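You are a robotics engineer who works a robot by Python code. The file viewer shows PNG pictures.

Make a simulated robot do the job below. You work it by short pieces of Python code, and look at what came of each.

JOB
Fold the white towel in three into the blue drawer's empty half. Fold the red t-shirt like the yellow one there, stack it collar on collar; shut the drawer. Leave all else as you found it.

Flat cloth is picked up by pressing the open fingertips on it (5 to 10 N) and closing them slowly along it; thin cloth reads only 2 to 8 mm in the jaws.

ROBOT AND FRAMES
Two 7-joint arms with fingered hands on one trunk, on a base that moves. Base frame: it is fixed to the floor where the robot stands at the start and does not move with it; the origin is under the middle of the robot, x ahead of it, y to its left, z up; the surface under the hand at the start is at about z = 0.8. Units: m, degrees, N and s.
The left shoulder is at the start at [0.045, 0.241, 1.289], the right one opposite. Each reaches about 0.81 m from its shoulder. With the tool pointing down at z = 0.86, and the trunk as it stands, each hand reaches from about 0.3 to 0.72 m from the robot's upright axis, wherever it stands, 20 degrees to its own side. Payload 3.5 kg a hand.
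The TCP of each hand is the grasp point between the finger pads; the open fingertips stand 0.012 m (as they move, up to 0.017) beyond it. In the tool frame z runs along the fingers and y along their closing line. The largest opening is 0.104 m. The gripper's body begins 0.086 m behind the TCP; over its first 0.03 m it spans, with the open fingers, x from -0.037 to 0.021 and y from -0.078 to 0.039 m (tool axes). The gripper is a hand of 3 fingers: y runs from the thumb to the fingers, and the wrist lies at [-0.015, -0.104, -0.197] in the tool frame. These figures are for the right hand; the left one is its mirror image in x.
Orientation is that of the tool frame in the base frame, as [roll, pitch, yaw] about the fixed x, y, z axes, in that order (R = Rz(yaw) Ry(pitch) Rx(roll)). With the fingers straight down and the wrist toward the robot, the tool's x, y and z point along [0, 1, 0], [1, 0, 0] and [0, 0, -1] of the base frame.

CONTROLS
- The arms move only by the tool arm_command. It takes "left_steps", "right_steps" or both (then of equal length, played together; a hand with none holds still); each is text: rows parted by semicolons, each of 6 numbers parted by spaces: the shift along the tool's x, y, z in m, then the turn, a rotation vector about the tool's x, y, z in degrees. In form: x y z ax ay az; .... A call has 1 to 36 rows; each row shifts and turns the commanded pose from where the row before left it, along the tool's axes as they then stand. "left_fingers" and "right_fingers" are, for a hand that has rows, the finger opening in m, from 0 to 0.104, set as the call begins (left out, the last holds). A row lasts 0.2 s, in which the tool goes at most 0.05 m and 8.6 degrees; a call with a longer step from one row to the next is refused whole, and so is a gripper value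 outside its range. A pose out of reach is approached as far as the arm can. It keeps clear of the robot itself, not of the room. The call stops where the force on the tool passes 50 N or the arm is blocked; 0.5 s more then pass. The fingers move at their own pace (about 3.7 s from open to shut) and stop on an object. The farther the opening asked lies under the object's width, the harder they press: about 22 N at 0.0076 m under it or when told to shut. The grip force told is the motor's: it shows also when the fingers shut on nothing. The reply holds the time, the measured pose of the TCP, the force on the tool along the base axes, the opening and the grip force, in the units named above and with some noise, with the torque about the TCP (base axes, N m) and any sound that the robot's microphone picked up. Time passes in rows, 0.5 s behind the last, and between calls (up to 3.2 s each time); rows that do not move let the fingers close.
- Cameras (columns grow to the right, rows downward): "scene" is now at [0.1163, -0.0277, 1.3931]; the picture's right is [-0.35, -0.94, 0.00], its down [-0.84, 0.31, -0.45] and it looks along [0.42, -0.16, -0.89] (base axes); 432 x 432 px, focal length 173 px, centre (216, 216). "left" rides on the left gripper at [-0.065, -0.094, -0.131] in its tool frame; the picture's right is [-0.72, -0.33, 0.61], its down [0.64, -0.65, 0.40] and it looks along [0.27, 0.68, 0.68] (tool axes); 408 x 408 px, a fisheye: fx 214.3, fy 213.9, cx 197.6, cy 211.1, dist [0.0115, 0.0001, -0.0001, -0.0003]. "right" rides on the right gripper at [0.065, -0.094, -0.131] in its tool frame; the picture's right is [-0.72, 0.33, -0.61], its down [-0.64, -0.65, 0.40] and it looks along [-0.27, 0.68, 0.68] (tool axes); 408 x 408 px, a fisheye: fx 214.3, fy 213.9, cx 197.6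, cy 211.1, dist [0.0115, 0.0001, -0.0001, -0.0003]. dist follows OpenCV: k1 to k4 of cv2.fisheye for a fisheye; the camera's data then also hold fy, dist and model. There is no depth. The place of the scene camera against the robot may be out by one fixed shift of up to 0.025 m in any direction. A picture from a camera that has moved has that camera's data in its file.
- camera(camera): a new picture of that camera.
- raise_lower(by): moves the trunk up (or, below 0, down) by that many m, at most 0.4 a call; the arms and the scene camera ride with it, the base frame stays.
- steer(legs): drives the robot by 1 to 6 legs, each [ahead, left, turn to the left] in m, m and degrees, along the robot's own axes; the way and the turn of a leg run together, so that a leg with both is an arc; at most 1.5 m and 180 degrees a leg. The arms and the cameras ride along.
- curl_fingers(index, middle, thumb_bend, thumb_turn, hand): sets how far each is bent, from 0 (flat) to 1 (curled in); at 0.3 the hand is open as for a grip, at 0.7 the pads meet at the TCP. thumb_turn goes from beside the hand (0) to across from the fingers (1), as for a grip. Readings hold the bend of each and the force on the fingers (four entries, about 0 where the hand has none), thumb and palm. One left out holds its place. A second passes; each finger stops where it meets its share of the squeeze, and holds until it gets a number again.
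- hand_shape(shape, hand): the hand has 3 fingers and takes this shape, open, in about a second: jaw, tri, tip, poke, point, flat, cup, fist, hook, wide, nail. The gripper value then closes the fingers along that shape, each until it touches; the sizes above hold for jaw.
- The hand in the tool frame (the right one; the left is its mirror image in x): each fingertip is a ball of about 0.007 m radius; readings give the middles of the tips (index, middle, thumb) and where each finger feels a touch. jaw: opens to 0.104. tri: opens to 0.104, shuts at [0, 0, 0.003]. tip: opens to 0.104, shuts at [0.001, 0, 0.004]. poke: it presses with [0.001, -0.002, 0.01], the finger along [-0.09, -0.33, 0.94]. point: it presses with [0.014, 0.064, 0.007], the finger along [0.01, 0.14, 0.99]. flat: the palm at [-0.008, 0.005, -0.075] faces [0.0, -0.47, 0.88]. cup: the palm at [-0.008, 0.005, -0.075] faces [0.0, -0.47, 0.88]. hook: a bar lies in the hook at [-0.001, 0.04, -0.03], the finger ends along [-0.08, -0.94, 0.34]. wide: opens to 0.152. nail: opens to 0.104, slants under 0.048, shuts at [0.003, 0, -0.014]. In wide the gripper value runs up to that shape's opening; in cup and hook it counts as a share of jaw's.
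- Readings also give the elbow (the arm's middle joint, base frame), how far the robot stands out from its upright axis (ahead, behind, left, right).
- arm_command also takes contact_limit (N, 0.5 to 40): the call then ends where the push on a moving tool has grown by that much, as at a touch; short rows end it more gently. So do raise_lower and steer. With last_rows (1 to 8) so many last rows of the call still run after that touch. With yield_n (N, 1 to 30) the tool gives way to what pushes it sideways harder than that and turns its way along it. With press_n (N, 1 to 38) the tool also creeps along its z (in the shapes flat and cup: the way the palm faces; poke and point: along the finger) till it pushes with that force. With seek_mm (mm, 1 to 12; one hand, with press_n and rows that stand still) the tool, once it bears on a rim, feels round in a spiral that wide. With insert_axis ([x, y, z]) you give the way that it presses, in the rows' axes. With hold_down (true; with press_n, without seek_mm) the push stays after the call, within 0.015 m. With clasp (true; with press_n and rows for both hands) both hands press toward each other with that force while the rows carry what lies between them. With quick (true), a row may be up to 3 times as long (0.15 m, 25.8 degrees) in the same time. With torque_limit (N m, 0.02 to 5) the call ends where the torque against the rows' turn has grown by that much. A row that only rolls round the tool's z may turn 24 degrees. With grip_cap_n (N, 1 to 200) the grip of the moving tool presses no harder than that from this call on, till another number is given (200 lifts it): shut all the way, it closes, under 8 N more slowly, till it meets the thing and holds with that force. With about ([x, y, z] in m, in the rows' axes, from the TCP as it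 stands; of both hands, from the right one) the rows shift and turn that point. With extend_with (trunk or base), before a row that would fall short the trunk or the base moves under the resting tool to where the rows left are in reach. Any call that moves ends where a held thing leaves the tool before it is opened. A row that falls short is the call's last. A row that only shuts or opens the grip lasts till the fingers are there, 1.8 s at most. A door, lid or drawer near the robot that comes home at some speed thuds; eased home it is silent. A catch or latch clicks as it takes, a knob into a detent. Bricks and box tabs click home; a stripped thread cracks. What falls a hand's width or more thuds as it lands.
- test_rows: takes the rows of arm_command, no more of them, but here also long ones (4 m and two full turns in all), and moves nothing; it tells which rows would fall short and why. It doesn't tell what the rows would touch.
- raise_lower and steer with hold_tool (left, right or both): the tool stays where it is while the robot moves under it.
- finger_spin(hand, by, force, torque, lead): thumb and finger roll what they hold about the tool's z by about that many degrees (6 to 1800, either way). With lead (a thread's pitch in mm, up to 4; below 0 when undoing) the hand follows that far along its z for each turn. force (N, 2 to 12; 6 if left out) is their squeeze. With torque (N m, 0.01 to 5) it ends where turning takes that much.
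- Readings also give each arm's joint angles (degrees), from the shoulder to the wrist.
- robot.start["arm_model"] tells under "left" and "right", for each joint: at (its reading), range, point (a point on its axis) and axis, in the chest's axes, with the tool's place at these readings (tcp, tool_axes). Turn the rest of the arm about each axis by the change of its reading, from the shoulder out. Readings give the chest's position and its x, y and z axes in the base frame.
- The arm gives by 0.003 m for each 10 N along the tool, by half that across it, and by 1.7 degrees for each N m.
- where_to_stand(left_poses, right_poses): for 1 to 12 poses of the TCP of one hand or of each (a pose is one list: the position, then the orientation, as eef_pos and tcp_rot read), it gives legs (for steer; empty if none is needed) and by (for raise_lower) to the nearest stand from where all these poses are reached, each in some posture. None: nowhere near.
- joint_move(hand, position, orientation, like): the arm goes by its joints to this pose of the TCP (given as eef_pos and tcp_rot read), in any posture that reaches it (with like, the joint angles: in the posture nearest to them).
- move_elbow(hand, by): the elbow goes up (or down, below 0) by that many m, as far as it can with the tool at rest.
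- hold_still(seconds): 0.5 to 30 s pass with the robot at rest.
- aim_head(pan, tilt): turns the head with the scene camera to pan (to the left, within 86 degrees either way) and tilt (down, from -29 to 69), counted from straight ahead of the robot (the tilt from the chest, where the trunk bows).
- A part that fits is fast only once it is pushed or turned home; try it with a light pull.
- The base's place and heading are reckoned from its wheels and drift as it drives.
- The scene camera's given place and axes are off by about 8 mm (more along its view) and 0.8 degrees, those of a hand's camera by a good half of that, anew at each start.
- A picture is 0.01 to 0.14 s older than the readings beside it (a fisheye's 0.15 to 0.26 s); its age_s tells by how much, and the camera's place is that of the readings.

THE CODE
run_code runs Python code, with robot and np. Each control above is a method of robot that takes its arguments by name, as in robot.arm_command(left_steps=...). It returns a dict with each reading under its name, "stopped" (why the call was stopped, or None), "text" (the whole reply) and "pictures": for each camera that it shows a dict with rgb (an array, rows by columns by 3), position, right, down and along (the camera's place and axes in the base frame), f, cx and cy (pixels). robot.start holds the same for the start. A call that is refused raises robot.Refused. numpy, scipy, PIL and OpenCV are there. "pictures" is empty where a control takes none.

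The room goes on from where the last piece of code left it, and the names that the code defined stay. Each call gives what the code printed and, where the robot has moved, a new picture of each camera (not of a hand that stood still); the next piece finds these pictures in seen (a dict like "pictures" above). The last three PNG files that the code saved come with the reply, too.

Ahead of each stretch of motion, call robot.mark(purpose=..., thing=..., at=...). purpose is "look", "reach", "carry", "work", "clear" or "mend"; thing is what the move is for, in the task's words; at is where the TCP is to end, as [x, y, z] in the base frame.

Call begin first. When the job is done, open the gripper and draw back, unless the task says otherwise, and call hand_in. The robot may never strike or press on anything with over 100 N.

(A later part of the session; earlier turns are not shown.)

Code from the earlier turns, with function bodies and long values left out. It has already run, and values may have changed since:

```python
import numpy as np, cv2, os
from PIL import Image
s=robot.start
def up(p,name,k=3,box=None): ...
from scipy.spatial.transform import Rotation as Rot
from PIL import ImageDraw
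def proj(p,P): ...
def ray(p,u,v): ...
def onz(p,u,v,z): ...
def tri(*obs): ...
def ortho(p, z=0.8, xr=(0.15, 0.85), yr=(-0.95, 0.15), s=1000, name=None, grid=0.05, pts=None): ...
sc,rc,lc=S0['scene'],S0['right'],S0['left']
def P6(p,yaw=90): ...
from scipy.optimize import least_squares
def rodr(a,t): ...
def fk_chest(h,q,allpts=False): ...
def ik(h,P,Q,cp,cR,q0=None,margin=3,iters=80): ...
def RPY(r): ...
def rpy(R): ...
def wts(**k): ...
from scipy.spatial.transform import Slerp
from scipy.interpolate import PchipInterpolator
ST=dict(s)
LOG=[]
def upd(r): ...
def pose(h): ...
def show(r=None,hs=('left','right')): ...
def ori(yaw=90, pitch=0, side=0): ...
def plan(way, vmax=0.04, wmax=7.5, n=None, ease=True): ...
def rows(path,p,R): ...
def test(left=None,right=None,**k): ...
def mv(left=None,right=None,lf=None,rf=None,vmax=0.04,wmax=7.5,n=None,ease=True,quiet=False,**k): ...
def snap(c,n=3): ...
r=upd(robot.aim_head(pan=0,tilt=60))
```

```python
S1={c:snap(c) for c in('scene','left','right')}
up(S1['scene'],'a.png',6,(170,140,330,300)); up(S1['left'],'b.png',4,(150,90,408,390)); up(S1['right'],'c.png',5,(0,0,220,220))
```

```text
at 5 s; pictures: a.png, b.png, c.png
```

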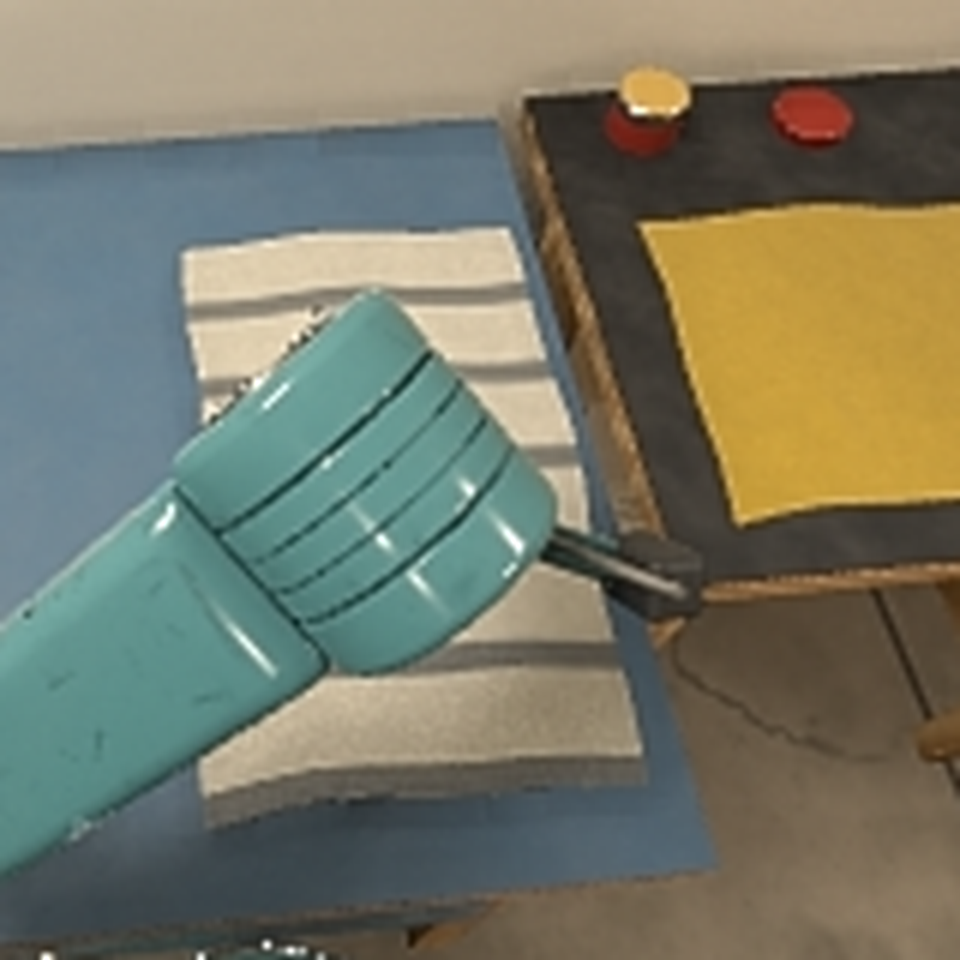

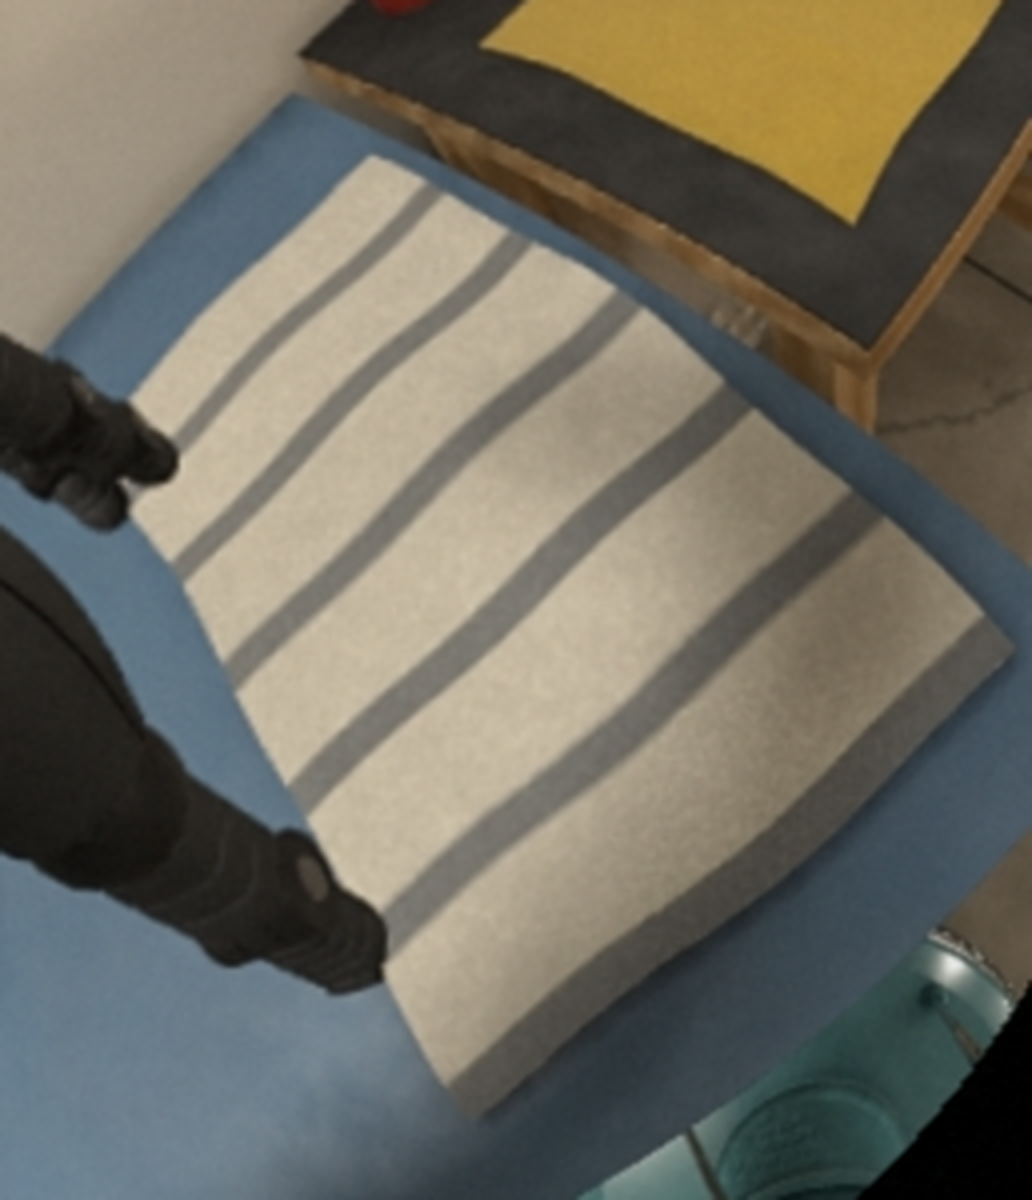

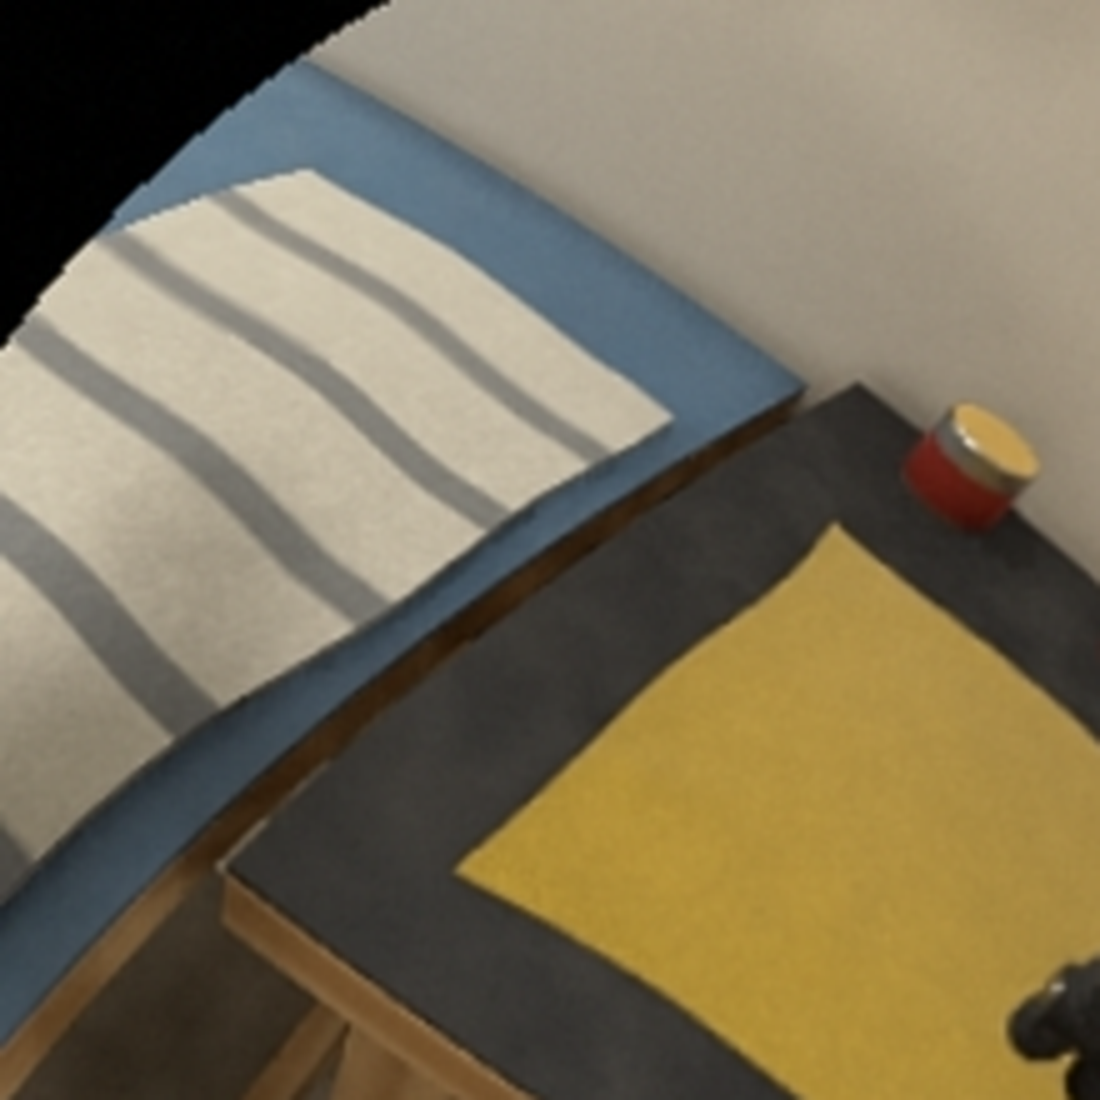

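```python
def px(u,v,k,o=(0,0)): return (o[0]+u/k-.5,o[1]+v/k-.5)
A=lambda u,v:('scene',S1['scene'],*px(u,v,6,(170,140)))
B=lambda u,v:('left',S1['left'],*px(u,v,4,(150,90)))
C=lambda u,v:('right',S1['right'],*px(u,v,5))
OBS={ 'TFL':[A(182,250),C(310,170)],'TFR':[A(510,228),B(373,155),C(674,418)],'TNR':[A(647,783),B(1014,653)],'TNL':[A(207,831),B(478,1122)],
 'BFR':[A(499,119),B(295,94),C(806,389)],'DFL':[A(524,100),B(299,54),C(858,382)],'DNL':[B(868,350),C(222,869)],
 'YFL':[A(638,223),B(480,45),C(836,521)],'YNL':[A(739,525),B(856,225),C(455,872)]}
for k,o in OBS.items(): print(k,tri(*[x[1:] for x in o]))
def tips(h):
    p,R=pose(h); return p+np.array(ST[h+'_fingertips'])@R.T
def overlay(p,P,name,k=6,box=None,rad=0.007):
    uv=proj(p,P)
    if box is None: box=(max(0,int(uv[:,0].min()-25)),max(0,int(uv[:,1].min()-25)),int(uv[:,0].max()+25),int(uv[:,1].max()+25))
    im=p['rgb'][box[1]:box[3],box[0]:box[2]]
    I=Image.fromarray(im).resize((int(im.shape[1]*k),int(im.shape[0]*k)),Image.LANCZOS); D=ImageDraw.Draw(I)
    for (u,v),X in zip(uv,P):
        rr=rad/np.linalg.norm(X-p['position'])*p['f']*k; u=(u+.5-box[0])*k; v=(v+.5-box[1])*k
        D.ellipse([u-rr,v-rr,u+rr,v+rr],outline=(0,255,0))
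    I.save(name); return box
print(overlay(S1['left'],tips('left'),'a.png'),overlay(S1['right'],tips('right'),'b.png'),overlay(S1['scene'],tips('right'),'c.png',10))
```

```text
TFL (array([ 0.7924, -0.5506,  0.7916]), [array([ 0.4, -1.1]), array([-1.9,  1. ])])
TFR (array([ 0.8145, -0.8068,  0.7977]), [array([ 1.2, -1.6]), array([0.8, 2.3]), array([-1.5, -0.1])])
TNR (array([ 0.3852, -0.8339,  0.8154]), [array([ 1.7, -0. ]), array([-2.8,  2.8])])
TNL (array([ 0.3599, -0.5878,  0.7914]), [array([0.4, 0.8]), array([-1.5, -0.8])])
BFR (array([ 0.9392, -0.811 ,  0.7939]), [array([ 1.1, -1.6]), array([1.3, 2. ]), array([-1.2, -0.6])])
DFL (array([ 0.94  , -0.8308,  0.8155]), [array([ 1.8, -2.1]), array([1.1, 2.6]), array([-1.8, -0.6])])
DNL (array([ 0.5072, -0.8838,  0.8131]), [array([-0.6, -0.8]), array([-0.9,  0.9])])
YFL (array([ 0.8013, -0.8998,  0.8181]), [array([ 1.9, -1.7]), array([0.2, 2.4]), array([-2.2, -0.1])])
YNL (array([ 0.5498, -0.9229,  0.8117]), [array([ 2. , -1.1]), array([-2.1,  2.1]), array([-3.2,  1.7])])
(151, 180, 258, 344) (138, 179, 244, 344) (318, 187, 385, 271)
at 5 s; pictures: a.png, b.png, c.png
```

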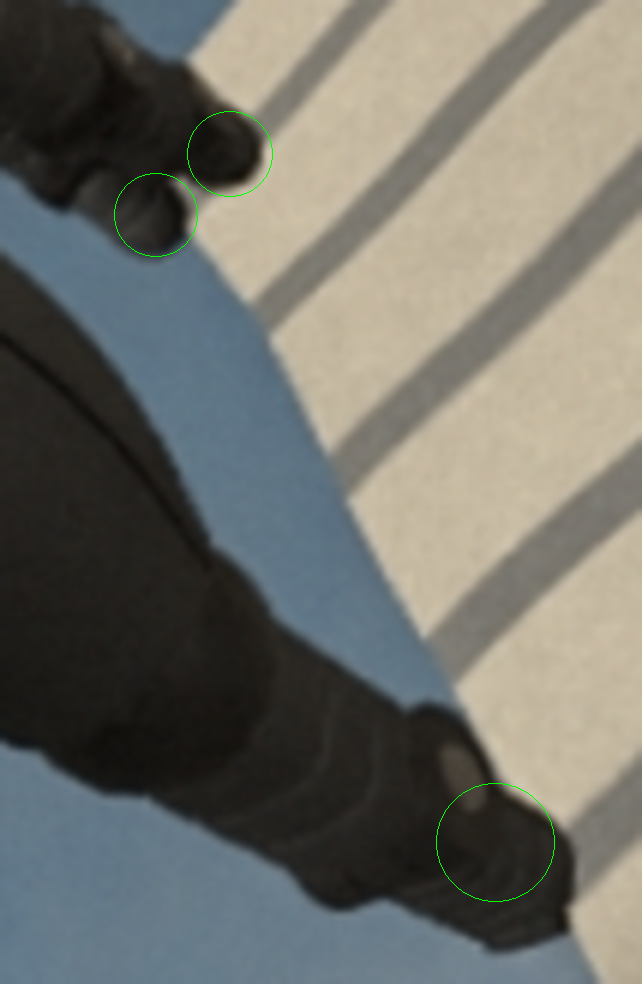

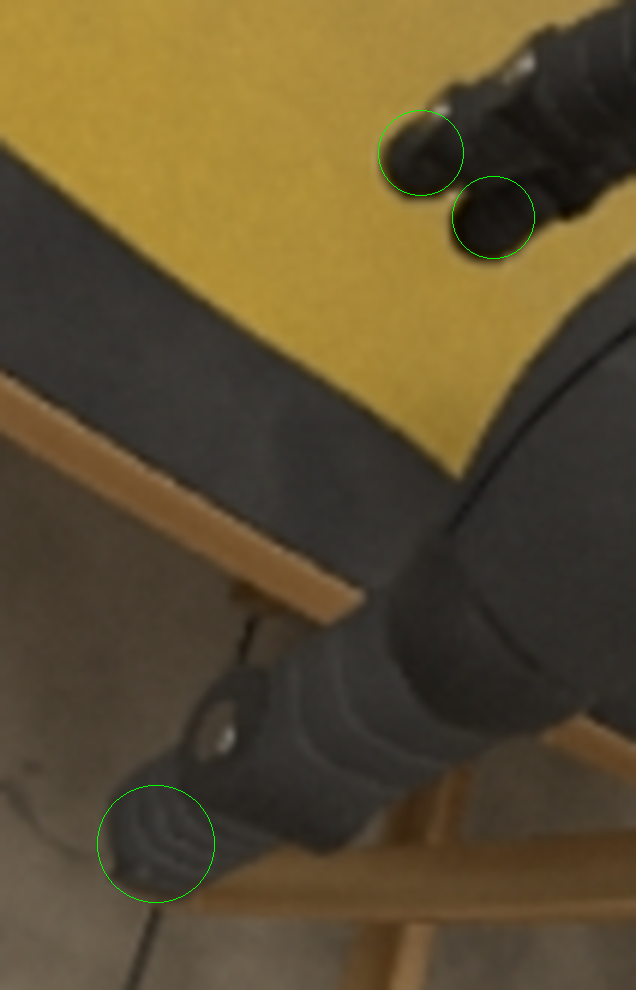

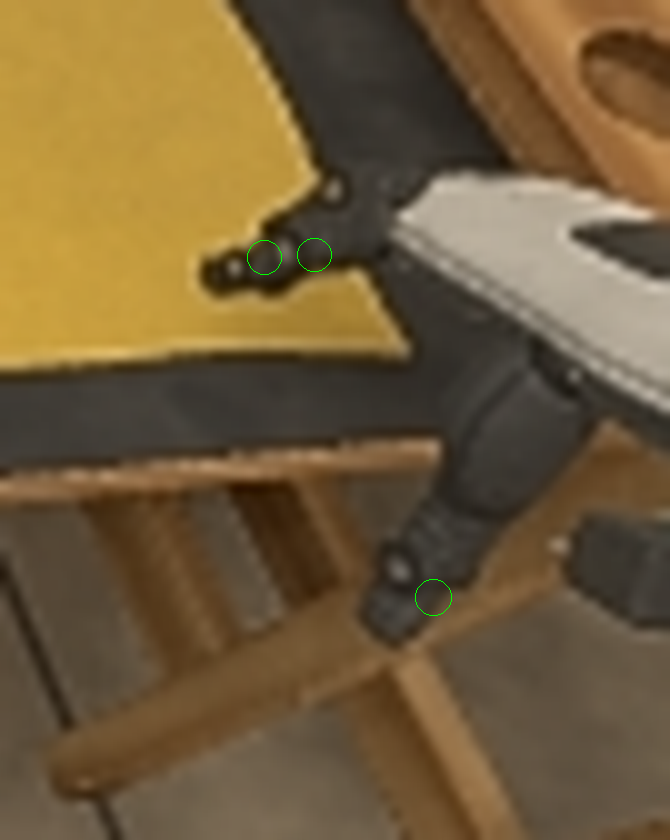

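```python
CAL={c:np.zeros(6) for c in('scene','left','right')}
def corr(c,p,x=None):
    x=CAL[c] if x is None else x
    q=dict(p); raw=p.get('raw',p); M=np.array([raw['right'],raw['down'],raw['along']],float).T
    q['raw']={k:raw[k] for k in('position','right','down','along')}
    q['position']=np.asarray(raw['position'])+M@x[:3]; M2=M@Rot.from_rotvec(x[3:]).as_matrix()
    q['right'],q['down'],q['along']=M2.T; return q
KN=[]  # known 3D points: (cam,pic,u,v,X,sigma)
tl,tr=tips('left'),tips('right')
for (u,v),X,sg in zip([(223,149),(148,210),(515,885)],tl,(.5,.7,4)): KN.append(('left',S1['left'],*px(u,v,6,(151,180)),X,sg))
for (u,v),X,sg in zip([(418,160),(488,224),(160,848)],tr,(.5,.5,3)): KN.append(('right',S1['right'],*px(u,v,6,(138,179)),X,sg))
for (u,v),X,sg in zip([(218,276),(270,278),(390,615)],tr,(.5,.7,.8)): KN.append(('scene',S1['scene'],*px(u,v,10,(318,187)),X,sg))
# start pictures (own copies of the points, as the base drifts)
a0=lambda u,v:('scene',sc,*px(u,v,4,(120,60))); r0=lambda u,v:('right',rc,*px(u,v,2.5)); l0=lambda u,v:('left',lc,*px(u,v,2.5))
OBS.update({'BFL0':[a0(89,378),r0(265,73),l0(396,424)],'BNL0':[a0(276,833),l0(692,892)],'TFL0':[a0(588,284),l0(784,112)]})
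ZC={'TFL':.004,'TFR':.004,'TNR':.004,'TNL':.004,'BFR':0,'BFL0':0,'BNL0':0,'TFL0':.004}
ZT=0.8; ZTS=0.01
def bundle():
    global PTS,ZTf
    names=list(OBS); cams=list(CAL)
    x0=np.r_[np.concatenate([CAL[c] for c in cams]),ZT,np.concatenate([tri(*[o[1:] for o in OBS[n]])[0] if len(OBS[n])>1 else onz(*OBS[n][0][1:],ZT) for n in names])]
    def f(x):
        cal={c:x[6*i:6*i+6] for i,c in enumerate(cams)}; zt=x[18]; P=x[19:].reshape(-1,3); e=[]
        for n,X in zip(names,P):
            for c,p,u,v in OBS[n]: e+=list((proj(corr(c,p,cal[c]),X)-[u,v])/0.6)
            if n in ZC: e.append((X[2]-zt-ZC[n])/0.0015)
        for c,p,u,v,X,sg in KN: e+=list((proj(corr(c,p,cal[c]),X)-[u,v])/sg)
        for c in cams:
            e+=list(cal[c][:3]/(0.015 if c=='scene' else 0.003))+list(cal[c][3:]/np.radians(0.6 if c=='scene' else 0.35))
        e.append((zt-ZT)/ZTS)
        return np.array(e)
    r=least_squares(f,x0,loss='soft_l1',x_scale=0.01)
    for i,c in enumerate(cams): CAL[c]=r.x[6*i:6*i+6]; print(c,(CAL[c][:3]*1000).round(1),np.degrees(CAL[c][3:]).round(2))
    ZTf=r.x[18]; PTS=dict(zip(names,r.x[19:].reshape(-1,3))); print('zt',ZTf,'rms',np.sqrt(np.mean(r.fun**2)))
    for n in names: print(n,PTS[n].round(3),[ (proj(corr(c,p),PTS[n])-[u,v]).round(1).tolist() for c,p,u,v in OBS[n]])
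bundle()
ortho(corr('left',S1['left']),ZTf+.004,(0.3,0.95),(-0.95,-0.45),1400,'a.png');ortho(corr('scene',S1['scene']),ZTf+.004,(0.2,1.0),(-0.95,0.15),1000,'b.png');
```

```text
scene [  7.3   2.7 -10.9] [ 0.73 -0.1  -0.28]
left [0.1 0.3 6.5] [-0.08  0.15 -0.21]
right [ 0.4 -0.5 -3.7] [ 0.13 -0.02 -0.14]
zt 0.7962089188090133 rms 0.5057597849979795
TFL [ 0.79  -0.554  0.8  ] [[-0.0, 0.2], [0.1, -0.1]]
TFR [ 0.816 -0.807  0.801] [[-0.4, 0.1], [0.1, 0.2], [0.2, 0.1]]
TNR [ 0.39  -0.843  0.8  ] [[-0.3, 0.7], [-0.0, -0.2]]
TNL [ 0.362 -0.595  0.8  ] [[0.3, 0.1], [-0.1, 0.0]]
BFR [ 0.943 -0.81   0.796] [[-0.5, 0.2], [0.2, 0.0], [0.3, -0.2]]
DFL [ 0.945 -0.831  0.818] [[0.2, -0.2], [0.1, 0.3], [0.0, -0.1]]
DNL [ 0.508 -0.881  0.812] [[-0.0, -0.1], [-0.0, 0.0]]
YFL [ 0.804 -0.9    0.821] [[0.0, -0.0], [-0.1, -0.3], [-0.3, 0.2]]
YNL [ 0.55  -0.923  0.817] [[-0.2, -0.1], [-0.3, -1.0], [-0.4, 0.4]]
BFL0 [0.846 0.08  0.796] [[-0.1, -0.1], [-0.3, -0.0], [0.1, -0.2]]
BNL0 [0.25  0.014 0.796] [[0.4, -0.7], [-0.1, 0.3]]
TFL0 [ 0.788 -0.568  0.8  ] [[-0.1, -0.3], [0.1, 0.2]]
at 5 s; pictures: a.png, b.png
```

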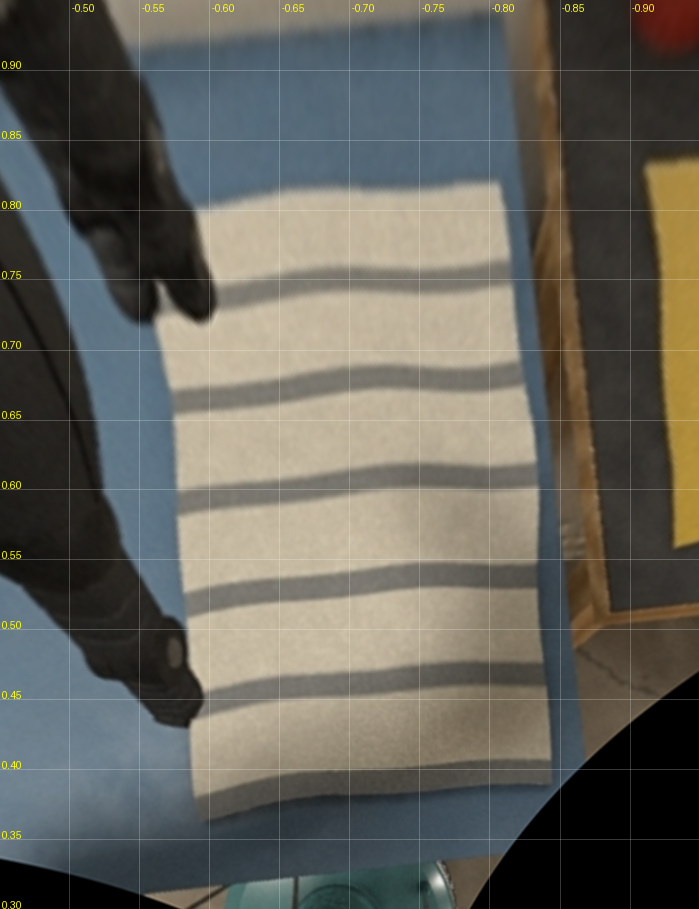

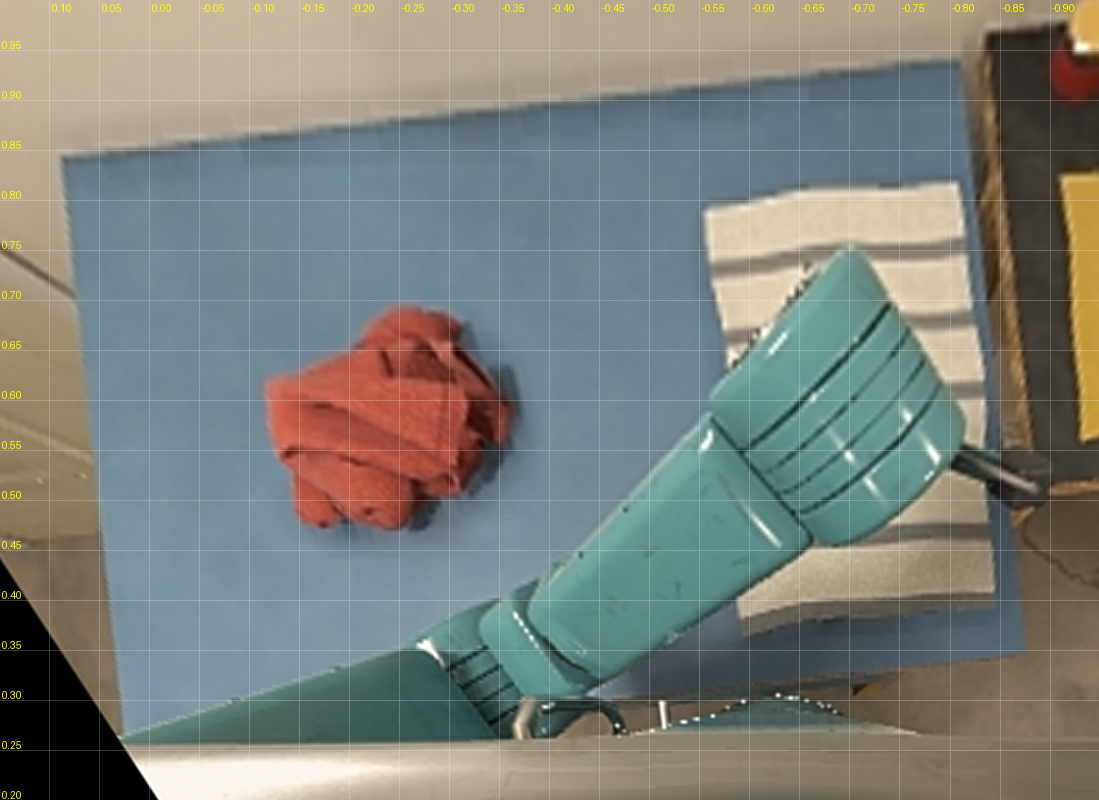

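```python
def CP(c,n=3): return corr(c,snap(c,n))
def ydir(yaw): return np.array([np.sin(np.radians(yaw)),-np.cos(np.radians(yaw)),0])
def hd(a): return np.array([np.cos(np.radians(a)),np.sin(np.radians(a)),0])
ua,ul=hd(5.5),hd(95.5)
yl,yr=82,108
gl=PTS['TFL']-0.022*ul-0.002*ua-0.0245*ydir(yl); gr=PTS['TFR']+0.022*ul-0.006*ua-0.0245*ydir(yr)
print(gl,gr)
L=[([gl[0]-0.02,gl[1],1.03],ori(yl))]; Rr=[([gr[0]-0.02,gr[1],1.03],ori(yr))]
test(left=L,right=Rr);
cp=np.array(ST['chest position']); cR=np.array(ST['chest axes']).T
for dz in(-0.1,-0.13,-0.16):
  for h,g,y in(('left',gl,yl),('right',gr,yr)):
    for P in([g[0],g[1],0.812],[g[0]-0.14,g[1],0.93],[g[0]-0.26,g[1]-0.025,0.825]):
        q,e=ik(h,P,ori(y),cp+[0,0,dz],cR); pts=fk_chest(h,q,True)[2]
        print(dz,h,np.round(P,2),'%.4f'%e,q.round(),(cp+[0,0,dz]+cR@pts[3]).round(2))
```

```text
[ 0.76574661 -0.57235209  0.80008173] [ 0.78492009 -0.79295204  0.80070416]
12 rows: every row is in reach
left fingertips at the last pose, as now bent (base frame): [[0.802, -0.586, 1.027], [0.806, -0.57, 1.026], [0.687, -0.564, 1.028]]
right fingertips at the last pose, as now bent (base frame): [[0.818, -0.769, 1.027], [0.824, -0.785, 1.026], [0.709, -0.811, 1.028]]
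-0.1 left [ 0.77 -0.57  0.81] 0.0001 [ 50. -11. -18.  51.  -3. -61.  14.] [ 0.4  -0.45  1.  ]
-0.1 left [ 0.63 -0.57  0.93] 0.0000 [  34.   -8.  -24.  107.   -5. -102.   16.] [ 0.34 -0.44  0.94]
-0.1 left [ 0.51 -0.6   0.82] 0.0000 [  3.  -8. -34. 120. -21. -89.  18.] [ 0.19 -0.44  0.89]
-0.1 right [ 0.78 -0.79  0.81] 0.0002 [ 51.   5. -17.  52.  21. -60.  -9.] [ 0.41 -0.88  1.  ]
-0.1 right [ 0.64 -0.79  0.93] 0.0002 [ 35.  12. -14. 109.  20. -98.   5.] [ 0.35 -0.92  0.95]
-0.1 right [ 0.52 -0.82  0.82] 0.0000 [  3.  18. -11. 128.  17. -85.   5.] [ 0.2  -0.96  0.9 ]
-0.13 left [ 0.77 -0.57  0.81] 0.0001 [ 50. -10. -18.  56.  -2. -67.  13.] [ 0.4  -0.45  0.97]
-0.13 left [ 0.63 -0.57  0.93] 0.0001 [  38.   -8.  -24.  108.   -4. -107.   16.] [ 0.36 -0.44  0.93]
-0.13 left [ 0.51 -0.6   0.82] 0.0000 [  7.  -8. -35. 124. -20. -95.  18.] [ 0.21 -0.45  0.86]
-0.13 right [ 0.78 -0.79  0.81] 0.0002 [ 52.   5. -16.  57.  20. -66.  -7.] [ 0.42 -0.89  0.98]
-0.13 right [ 0.64 -0.79  0.93] 0.0000 [  39.   11.  -14.  110.   22. -103.    6.] [ 0.37 -0.92  0.93]
-0.13 right [ 0.52 -0.82  0.82] 0.0000 [  6.  19. -11. 132.  19. -91.   7.] [ 0.21 -0.96  0.87]
-0.16 left [ 0.77 -0.57  0.81] 0.0000 [ 52. -10. -18.  60.  -1. -72.  13.] [ 0.41 -0.45  0.95]
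-0.16 left [ 0.63 -0.57  0.93] 0.0000 [  42.   -9.  -24.  108.   -3. -111.   16.] [ 0.37 -0.44  0.91]
-0.16 left [ 0.51 -0.6   0.82] 0.0000 [  11.   -9.  -36.  126.  -20. -102.   18.] [ 0.23 -0.45  0.84]
-0.16 right [ 0.78 -0.79  0.81] 0.0001 [ 53.   6. -16.  60.  20. -70.  -6.] [ 0.42 -0.89  0.95]
-0.16 right [ 0.64 -0.79  0.93] 0.0000 [  43.   11.  -14.  111.   23. -108.    7.] [ 0.38 -0.92  0.92]
-0.16 right [ 0.52 -0.82  0.82] 0.0001 [ 10.  19. -11. 135.  21. -98.   9.] [ 0.23 -0.96  0.85]
at 5 s; pictures: scene
```

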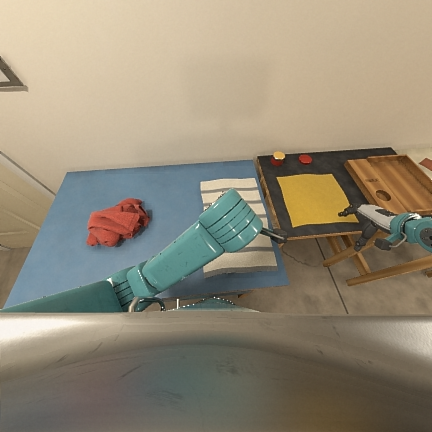

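```python
robot.mark(purpose='reach',thing='white towel, far corners',at=[float(gr[0]),float(gr[1]),0.815])
r=mv(left=[([gl[0]-0.005,gl[1],0.96],ori(yl))],right=[([0.6,-0.93,0.965],ori(98)),([gr[0]-0.005,gr[1],0.96],ori(yr))][1:],lf=0.038,rf=0.038)
r=upd(robot.raise_lower(by=-0.09)); show(r)
print(ST['left_fingertips'],ST['right_fingertips'])
S2={c:CP(c) for c in('scene','left','right')}
ortho(S2['left'],0.801,(0.68,0.88),(-0.7,-0.48),3500,'a.png',0.02,pts=tips('left'));ortho(S2['right'],0.801,(0.7,0.9),(-0.9,-0.68),3500,'b.png',0.02,pts=tips('right'));
```

```text
| left joints allow a turn about the tool's z of: [50.0, -50.0]
  | right joints allow a turn about the tool's z of: [80.0, -40.0]
L [0.7603, -0.5724, 0.9605] [-179.9, -0.1, 82.1] F [-0.5, 0.5, 0.0] w 0.0391 g 0.1 el [0.423, -0.398, 1.122] q [56.5, 1.2, -41.3, 60.7, 16.1, -69.5, 28.2]
R [0.7798, -0.7929, 0.9597] [-179.9, 0.3, 108.2] F [0.1, -0.2, 0.3] w 0.0386 g 0.0 el [0.42, -0.921, 1.12] q [54.9, 13.1, -31.3, 61.1, 30.9, -65.8, 2.3]
t 7.8 base [0.1225, -0.6311, 0.4] chest [0.1521, -0.628, 1.2899] pitch 4.0
L [0.7608, -0.5721, 0.8715] [-180.0, -0.2, 82.1] F [-1.0, -0.1, -0.3] w 0.0391 g 0.0 el [0.42, -0.416, 1.0] q [51.8, -3.2, -29.2, 69.6, 5.3, -75.5, 21.4]
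R [0.7802, -0.7935, 0.871] [-180.0, 0.3, 108.1] F [-0.3, 0.1, -0.2] w 0.0386 g 0.1 el [0.425, -0.918, 1.004] q [52.3, 12.0, -24.2, 70.5, 25.4, -71.5, 1.2]
t 9.6 base [0.1225, -0.6311, 0.4] chest [0.1741, -0.6278, 1.1999] pitch 7.6
[[-0.0052, 0.0265, 0.0039], [0.012, 0.0268, 0.0046], [0.0002, -0.0267, 0.0018]] [[0.0063, 0.0256, 0.0044], [-0.0102, 0.0259, 0.0042], [-0.0001, -0.0276, 0.0025]]
at 10 s; pictures: scene, right, left, a.png, b.png
```

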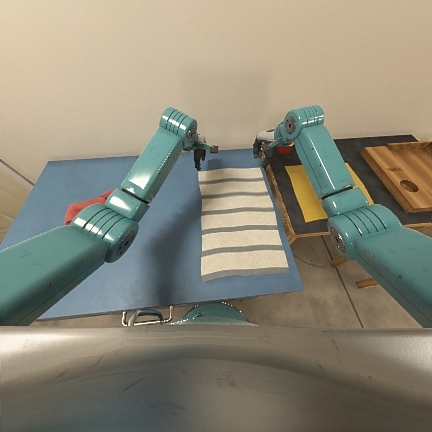

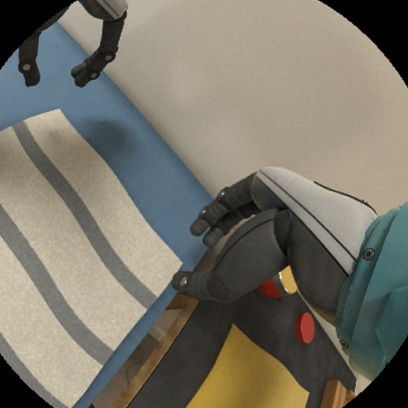

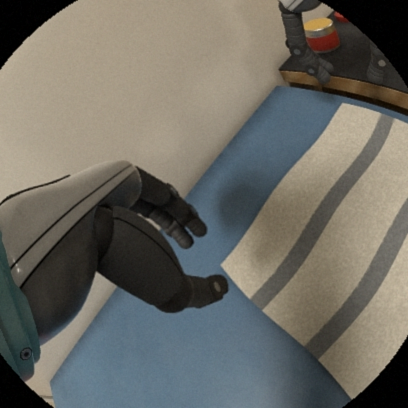

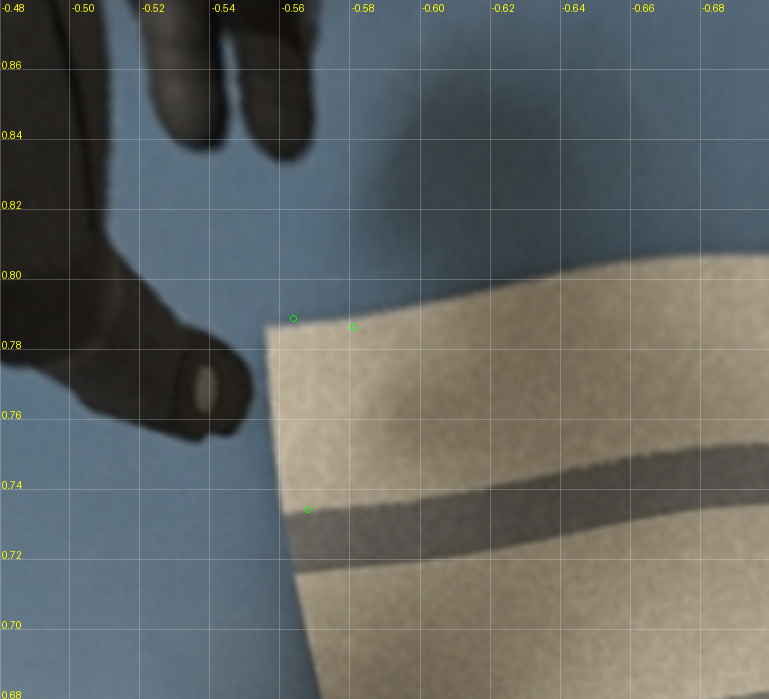

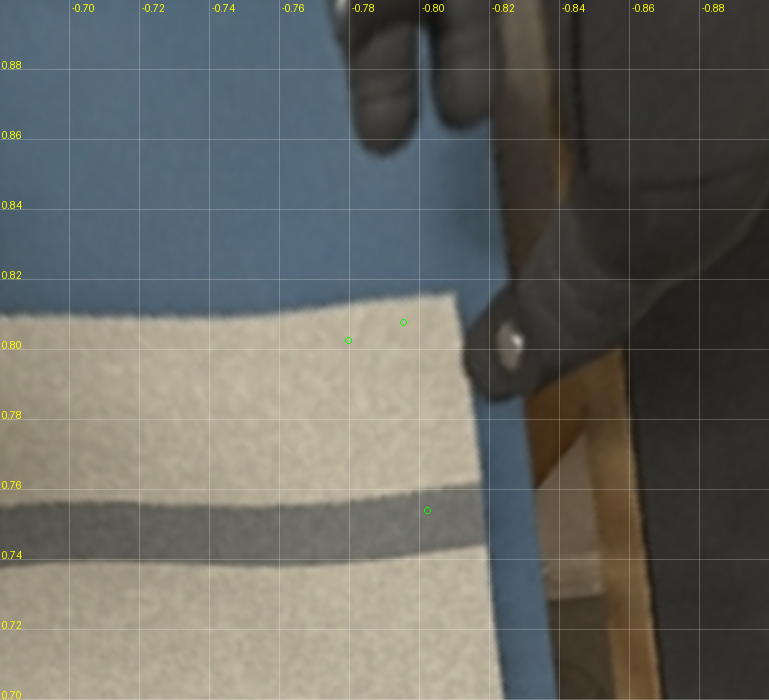

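```python
pl_,_=pose('left'); pr_,_=pose('right')
gl=pl_+[-0.003,-0.009,0]; gr=pr_+[0.004,0.001,0]
mv(left=[([gl[0],gl[1],0.823],ori(yl))],right=[([gr[0],gr[1],0.823],ori(yr))],vmax=0.02,quiet=True)
Z='0 0 0 0 0 0'
def still(hs,n,**k):
    r=upd(robot.arm_command(**{h+'_steps':';'.join([Z]*n) for h in hs},**k)); return r
r=still(('left','right'),5,press_n=6); show(r)
for h in('left','right'): print(ST[h+'_finger forces'],ST[h+'_fingertips'],tips(h).round(4))
```

```text
| left joints allow a turn about the tool's z of: [60.0, -50.0]
  | right joints allow a turn about the tool's z of: [80.0, -40.0]
L [0.7583, -0.5818, 0.8143] [179.8, 0.3, 82.1] F [-0.8, 0.7, 7.2] w 0.0359 g 0.1 el [0.417, -0.409, 0.995] q [51.2, -1.2, -37.4, 61.7, 8.1, -64.9, 27.6]
R [0.7844, -0.7912, 0.8156] [179.8, -0.2, 108.1] F [-0.3, -0.5, 6.0] w 0.0367 g 0.0 el [0.421, -0.915, 1.001] q [51.5, 11.9, -28.6, 61.1, 27.7, -60.4, 0.6]
t 12.4 base [0.1225, -0.6311, 0.4] chest [0.1734, -0.6278, 1.2004] pitch 7.5
[0.0, 0.1, 0.0, 0.1, 0.1, 0.1] [[-0.0061, 0.025, 0.0033], [0.0104, 0.0247, 0.0041], [-0.0001, -0.0268, 0.0029]] [[ 0.7822 -0.5913  0.8111]
 [ 0.7842 -0.5749  0.8102]
 [ 0.7317 -0.5782  0.8113]]
[0.0, 0.1, 0.1, 0.0, 0.0, 0.0] [[0.0063, 0.0256, 0.0044], [-0.0102, 0.0259, 0.0042], [-0.0001, -0.0276, 0.0025]] [[ 0.8068 -0.7772  0.8113]
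 [ 0.8122 -0.7928  0.8115]
 [ 0.7582 -0.7999  0.813 ]]
at 12 s; pictures: scene, right, left
```

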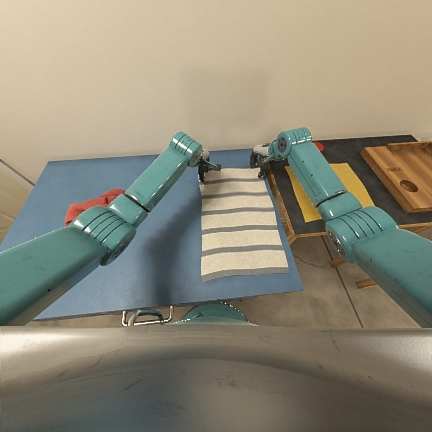

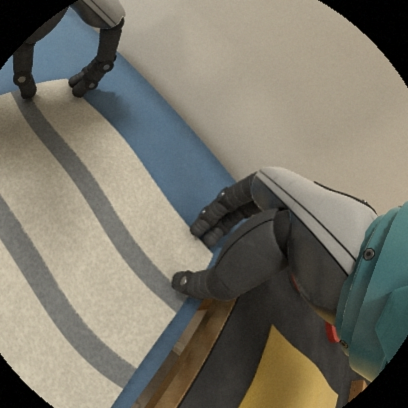

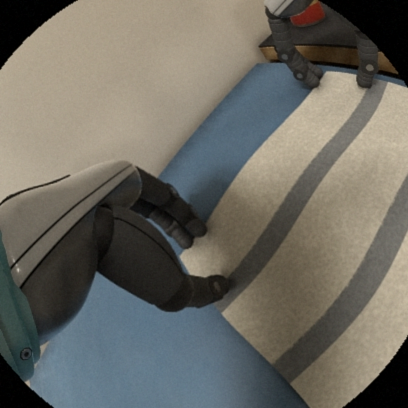

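```python
robot.mark(purpose='work',thing='white towel, fold the far third in',at=[0.53,-0.815,0.83])
r=still(('left','right'),9,press_n=6,left_fingers=0,right_fingers=0); show(r)
for h in('left','right'): print(ST[h+'_finger forces'],ST[h+'_fingertips'])
S3={c:CP(c) for c in('scene','left','right')}
up(S3['left'],'a.png',5,(130,170,310,350)); up(S3['right'],'b.png',5,(100,170,280,350))
```

```text
| left joints allow a turn about the tool's z of: [60.0, -50.0]
  | right joints allow a turn about the tool's z of: [80.0, -40.0]
L [0.7577, -0.5826, 0.8148] [179.9, 0.4, 82.1] F [-1.1, -0.5, 5.7] w 0.0 g 21.9 el [0.417, -0.41, 0.995] q [51.2, -1.3, -37.4, 61.9, 8.1, -65.1, 27.6]
R [0.7841, -0.7908, 0.8156] [179.7, -0.2, 108.1] F [-1.1, 0.3, 6.4] w 0.0 g 21.8 el [0.421, -0.916, 1.0] q [51.4, 12.0, -28.5, 61.4, 27.6, -60.3, 0.7]
t 16.1 base [0.1225, -0.6311, 0.4] chest [0.1733, -0.6278, 1.2003] pitch 7.5
[0.0, 0.0, 0.1, 0.1, 0.0, 0.1] [[-0.0056, 0.0019, 0.0039], [0.01, 0.0039, 0.0044], [0.0, -0.0117, 0.0041]]
[0.0, 0.0, 0.0, 0.0, 0.0, 0.0] [[0.0063, 0.0026, 0.0044], [-0.0074, 0.0022, 0.004], [0.0004, -0.0125, 0.0039]]
at 16 s; pictures: scene, right, left, a.png, b.png
```

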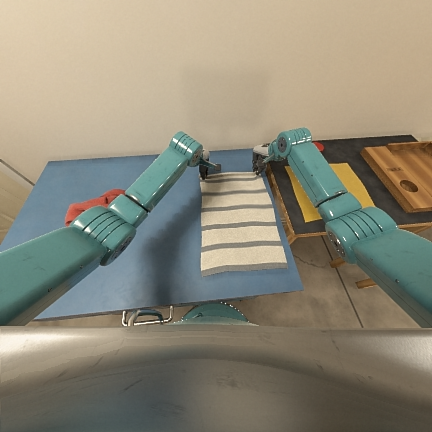

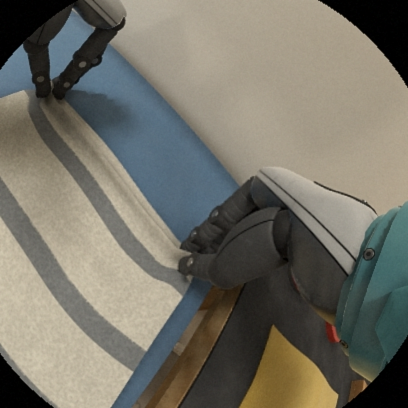

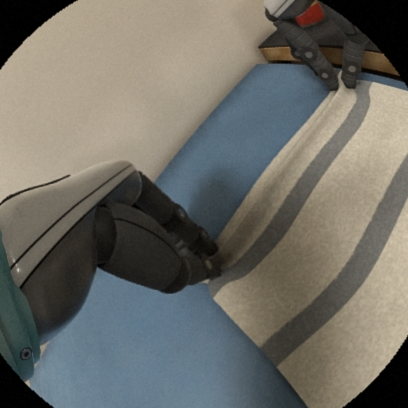

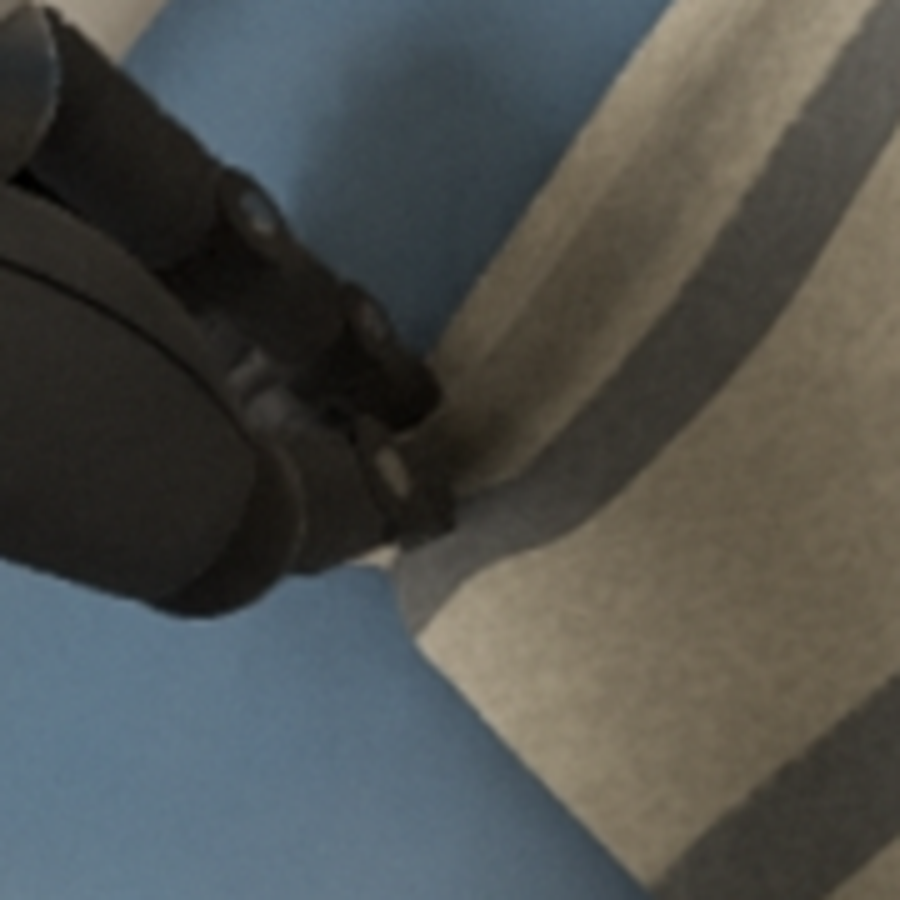

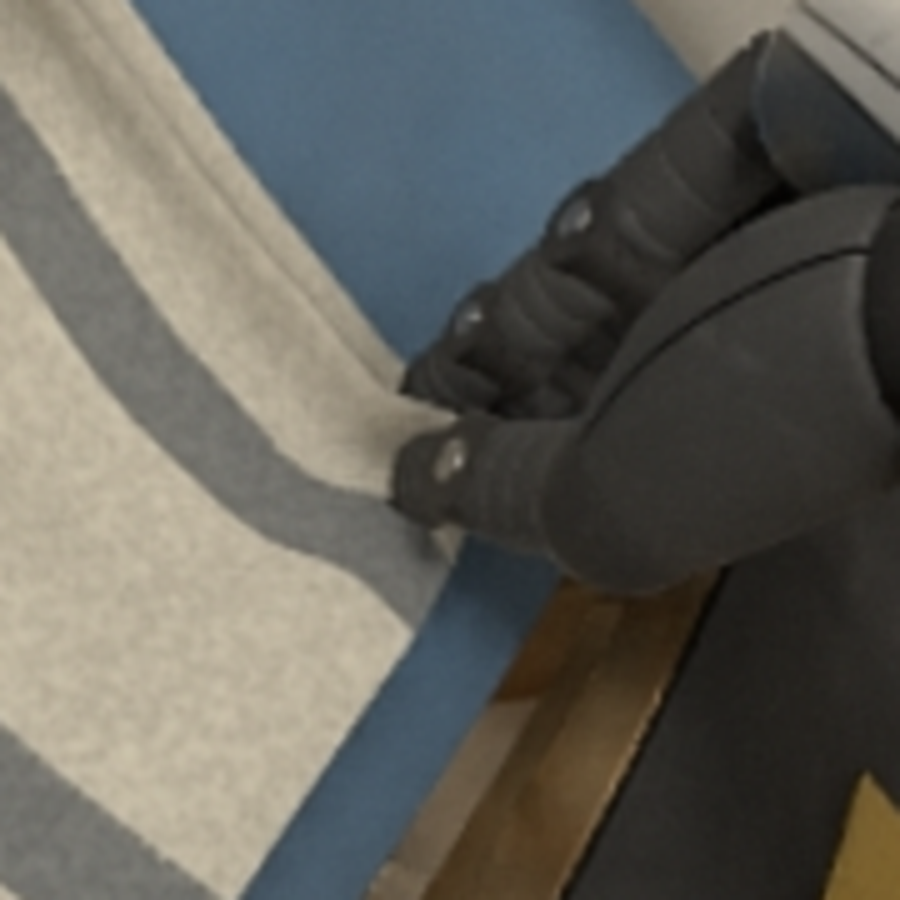

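```python
GL,_=pose('left'); GR,_=pose('right')
def arc(G,pts,R,d): return [(G+d*a+[0,0,z],R) for a,z in pts]
pts=[(0.008,0.025),(0.04,0.06),(0.085,0.075)]
r=mv(left=arc(GL,pts,ori(yl),-ua),right=arc(GR,pts,ori(yr),-ua),vmax=0.018)
S3={c:CP(c) for c in('scene','left','right')}
up(S3['left'],'a.png',3,(100,0,408,400)); up(S3['right'],'b.png',3,(0,0,300,400))
ortho(S3['scene'],0.804,(0.3,0.95),(-0.95,-0.45),1400,'c.png');
```

```text
| left joints allow a turn about the tool's z of: [120.0, -80.0]
  | right joints allow a turn about the tool's z of: [140.0, -100.0]
L [0.6737, -0.5897, 0.8867] [180.0, -0.2, 82.1] F [0.1, -0.3, 0.2] w 0.0 g 22.0 el [0.402, -0.365, 0.979] q [47.6, 7.7, -45.2, 95.6, 11.1, -88.9, 38.8]
R [0.6996, -0.7992, 0.8878] [-179.8, -0.4, 107.6] F [-0.3, 1.4, 0.0] w 0.0 g 22.0 el [0.377, -0.964, 0.974] q [41.4, 21.1, -25.5, 97.8, 27.6, -82.3, 12.0]
t 18.4 base [0.1226, -0.6311, 0.4] chest [0.1747, -0.6279, 1.1996] pitch 7.6
at 18 s; pictures: scene, right, left, a.png, b.png, c.png
```

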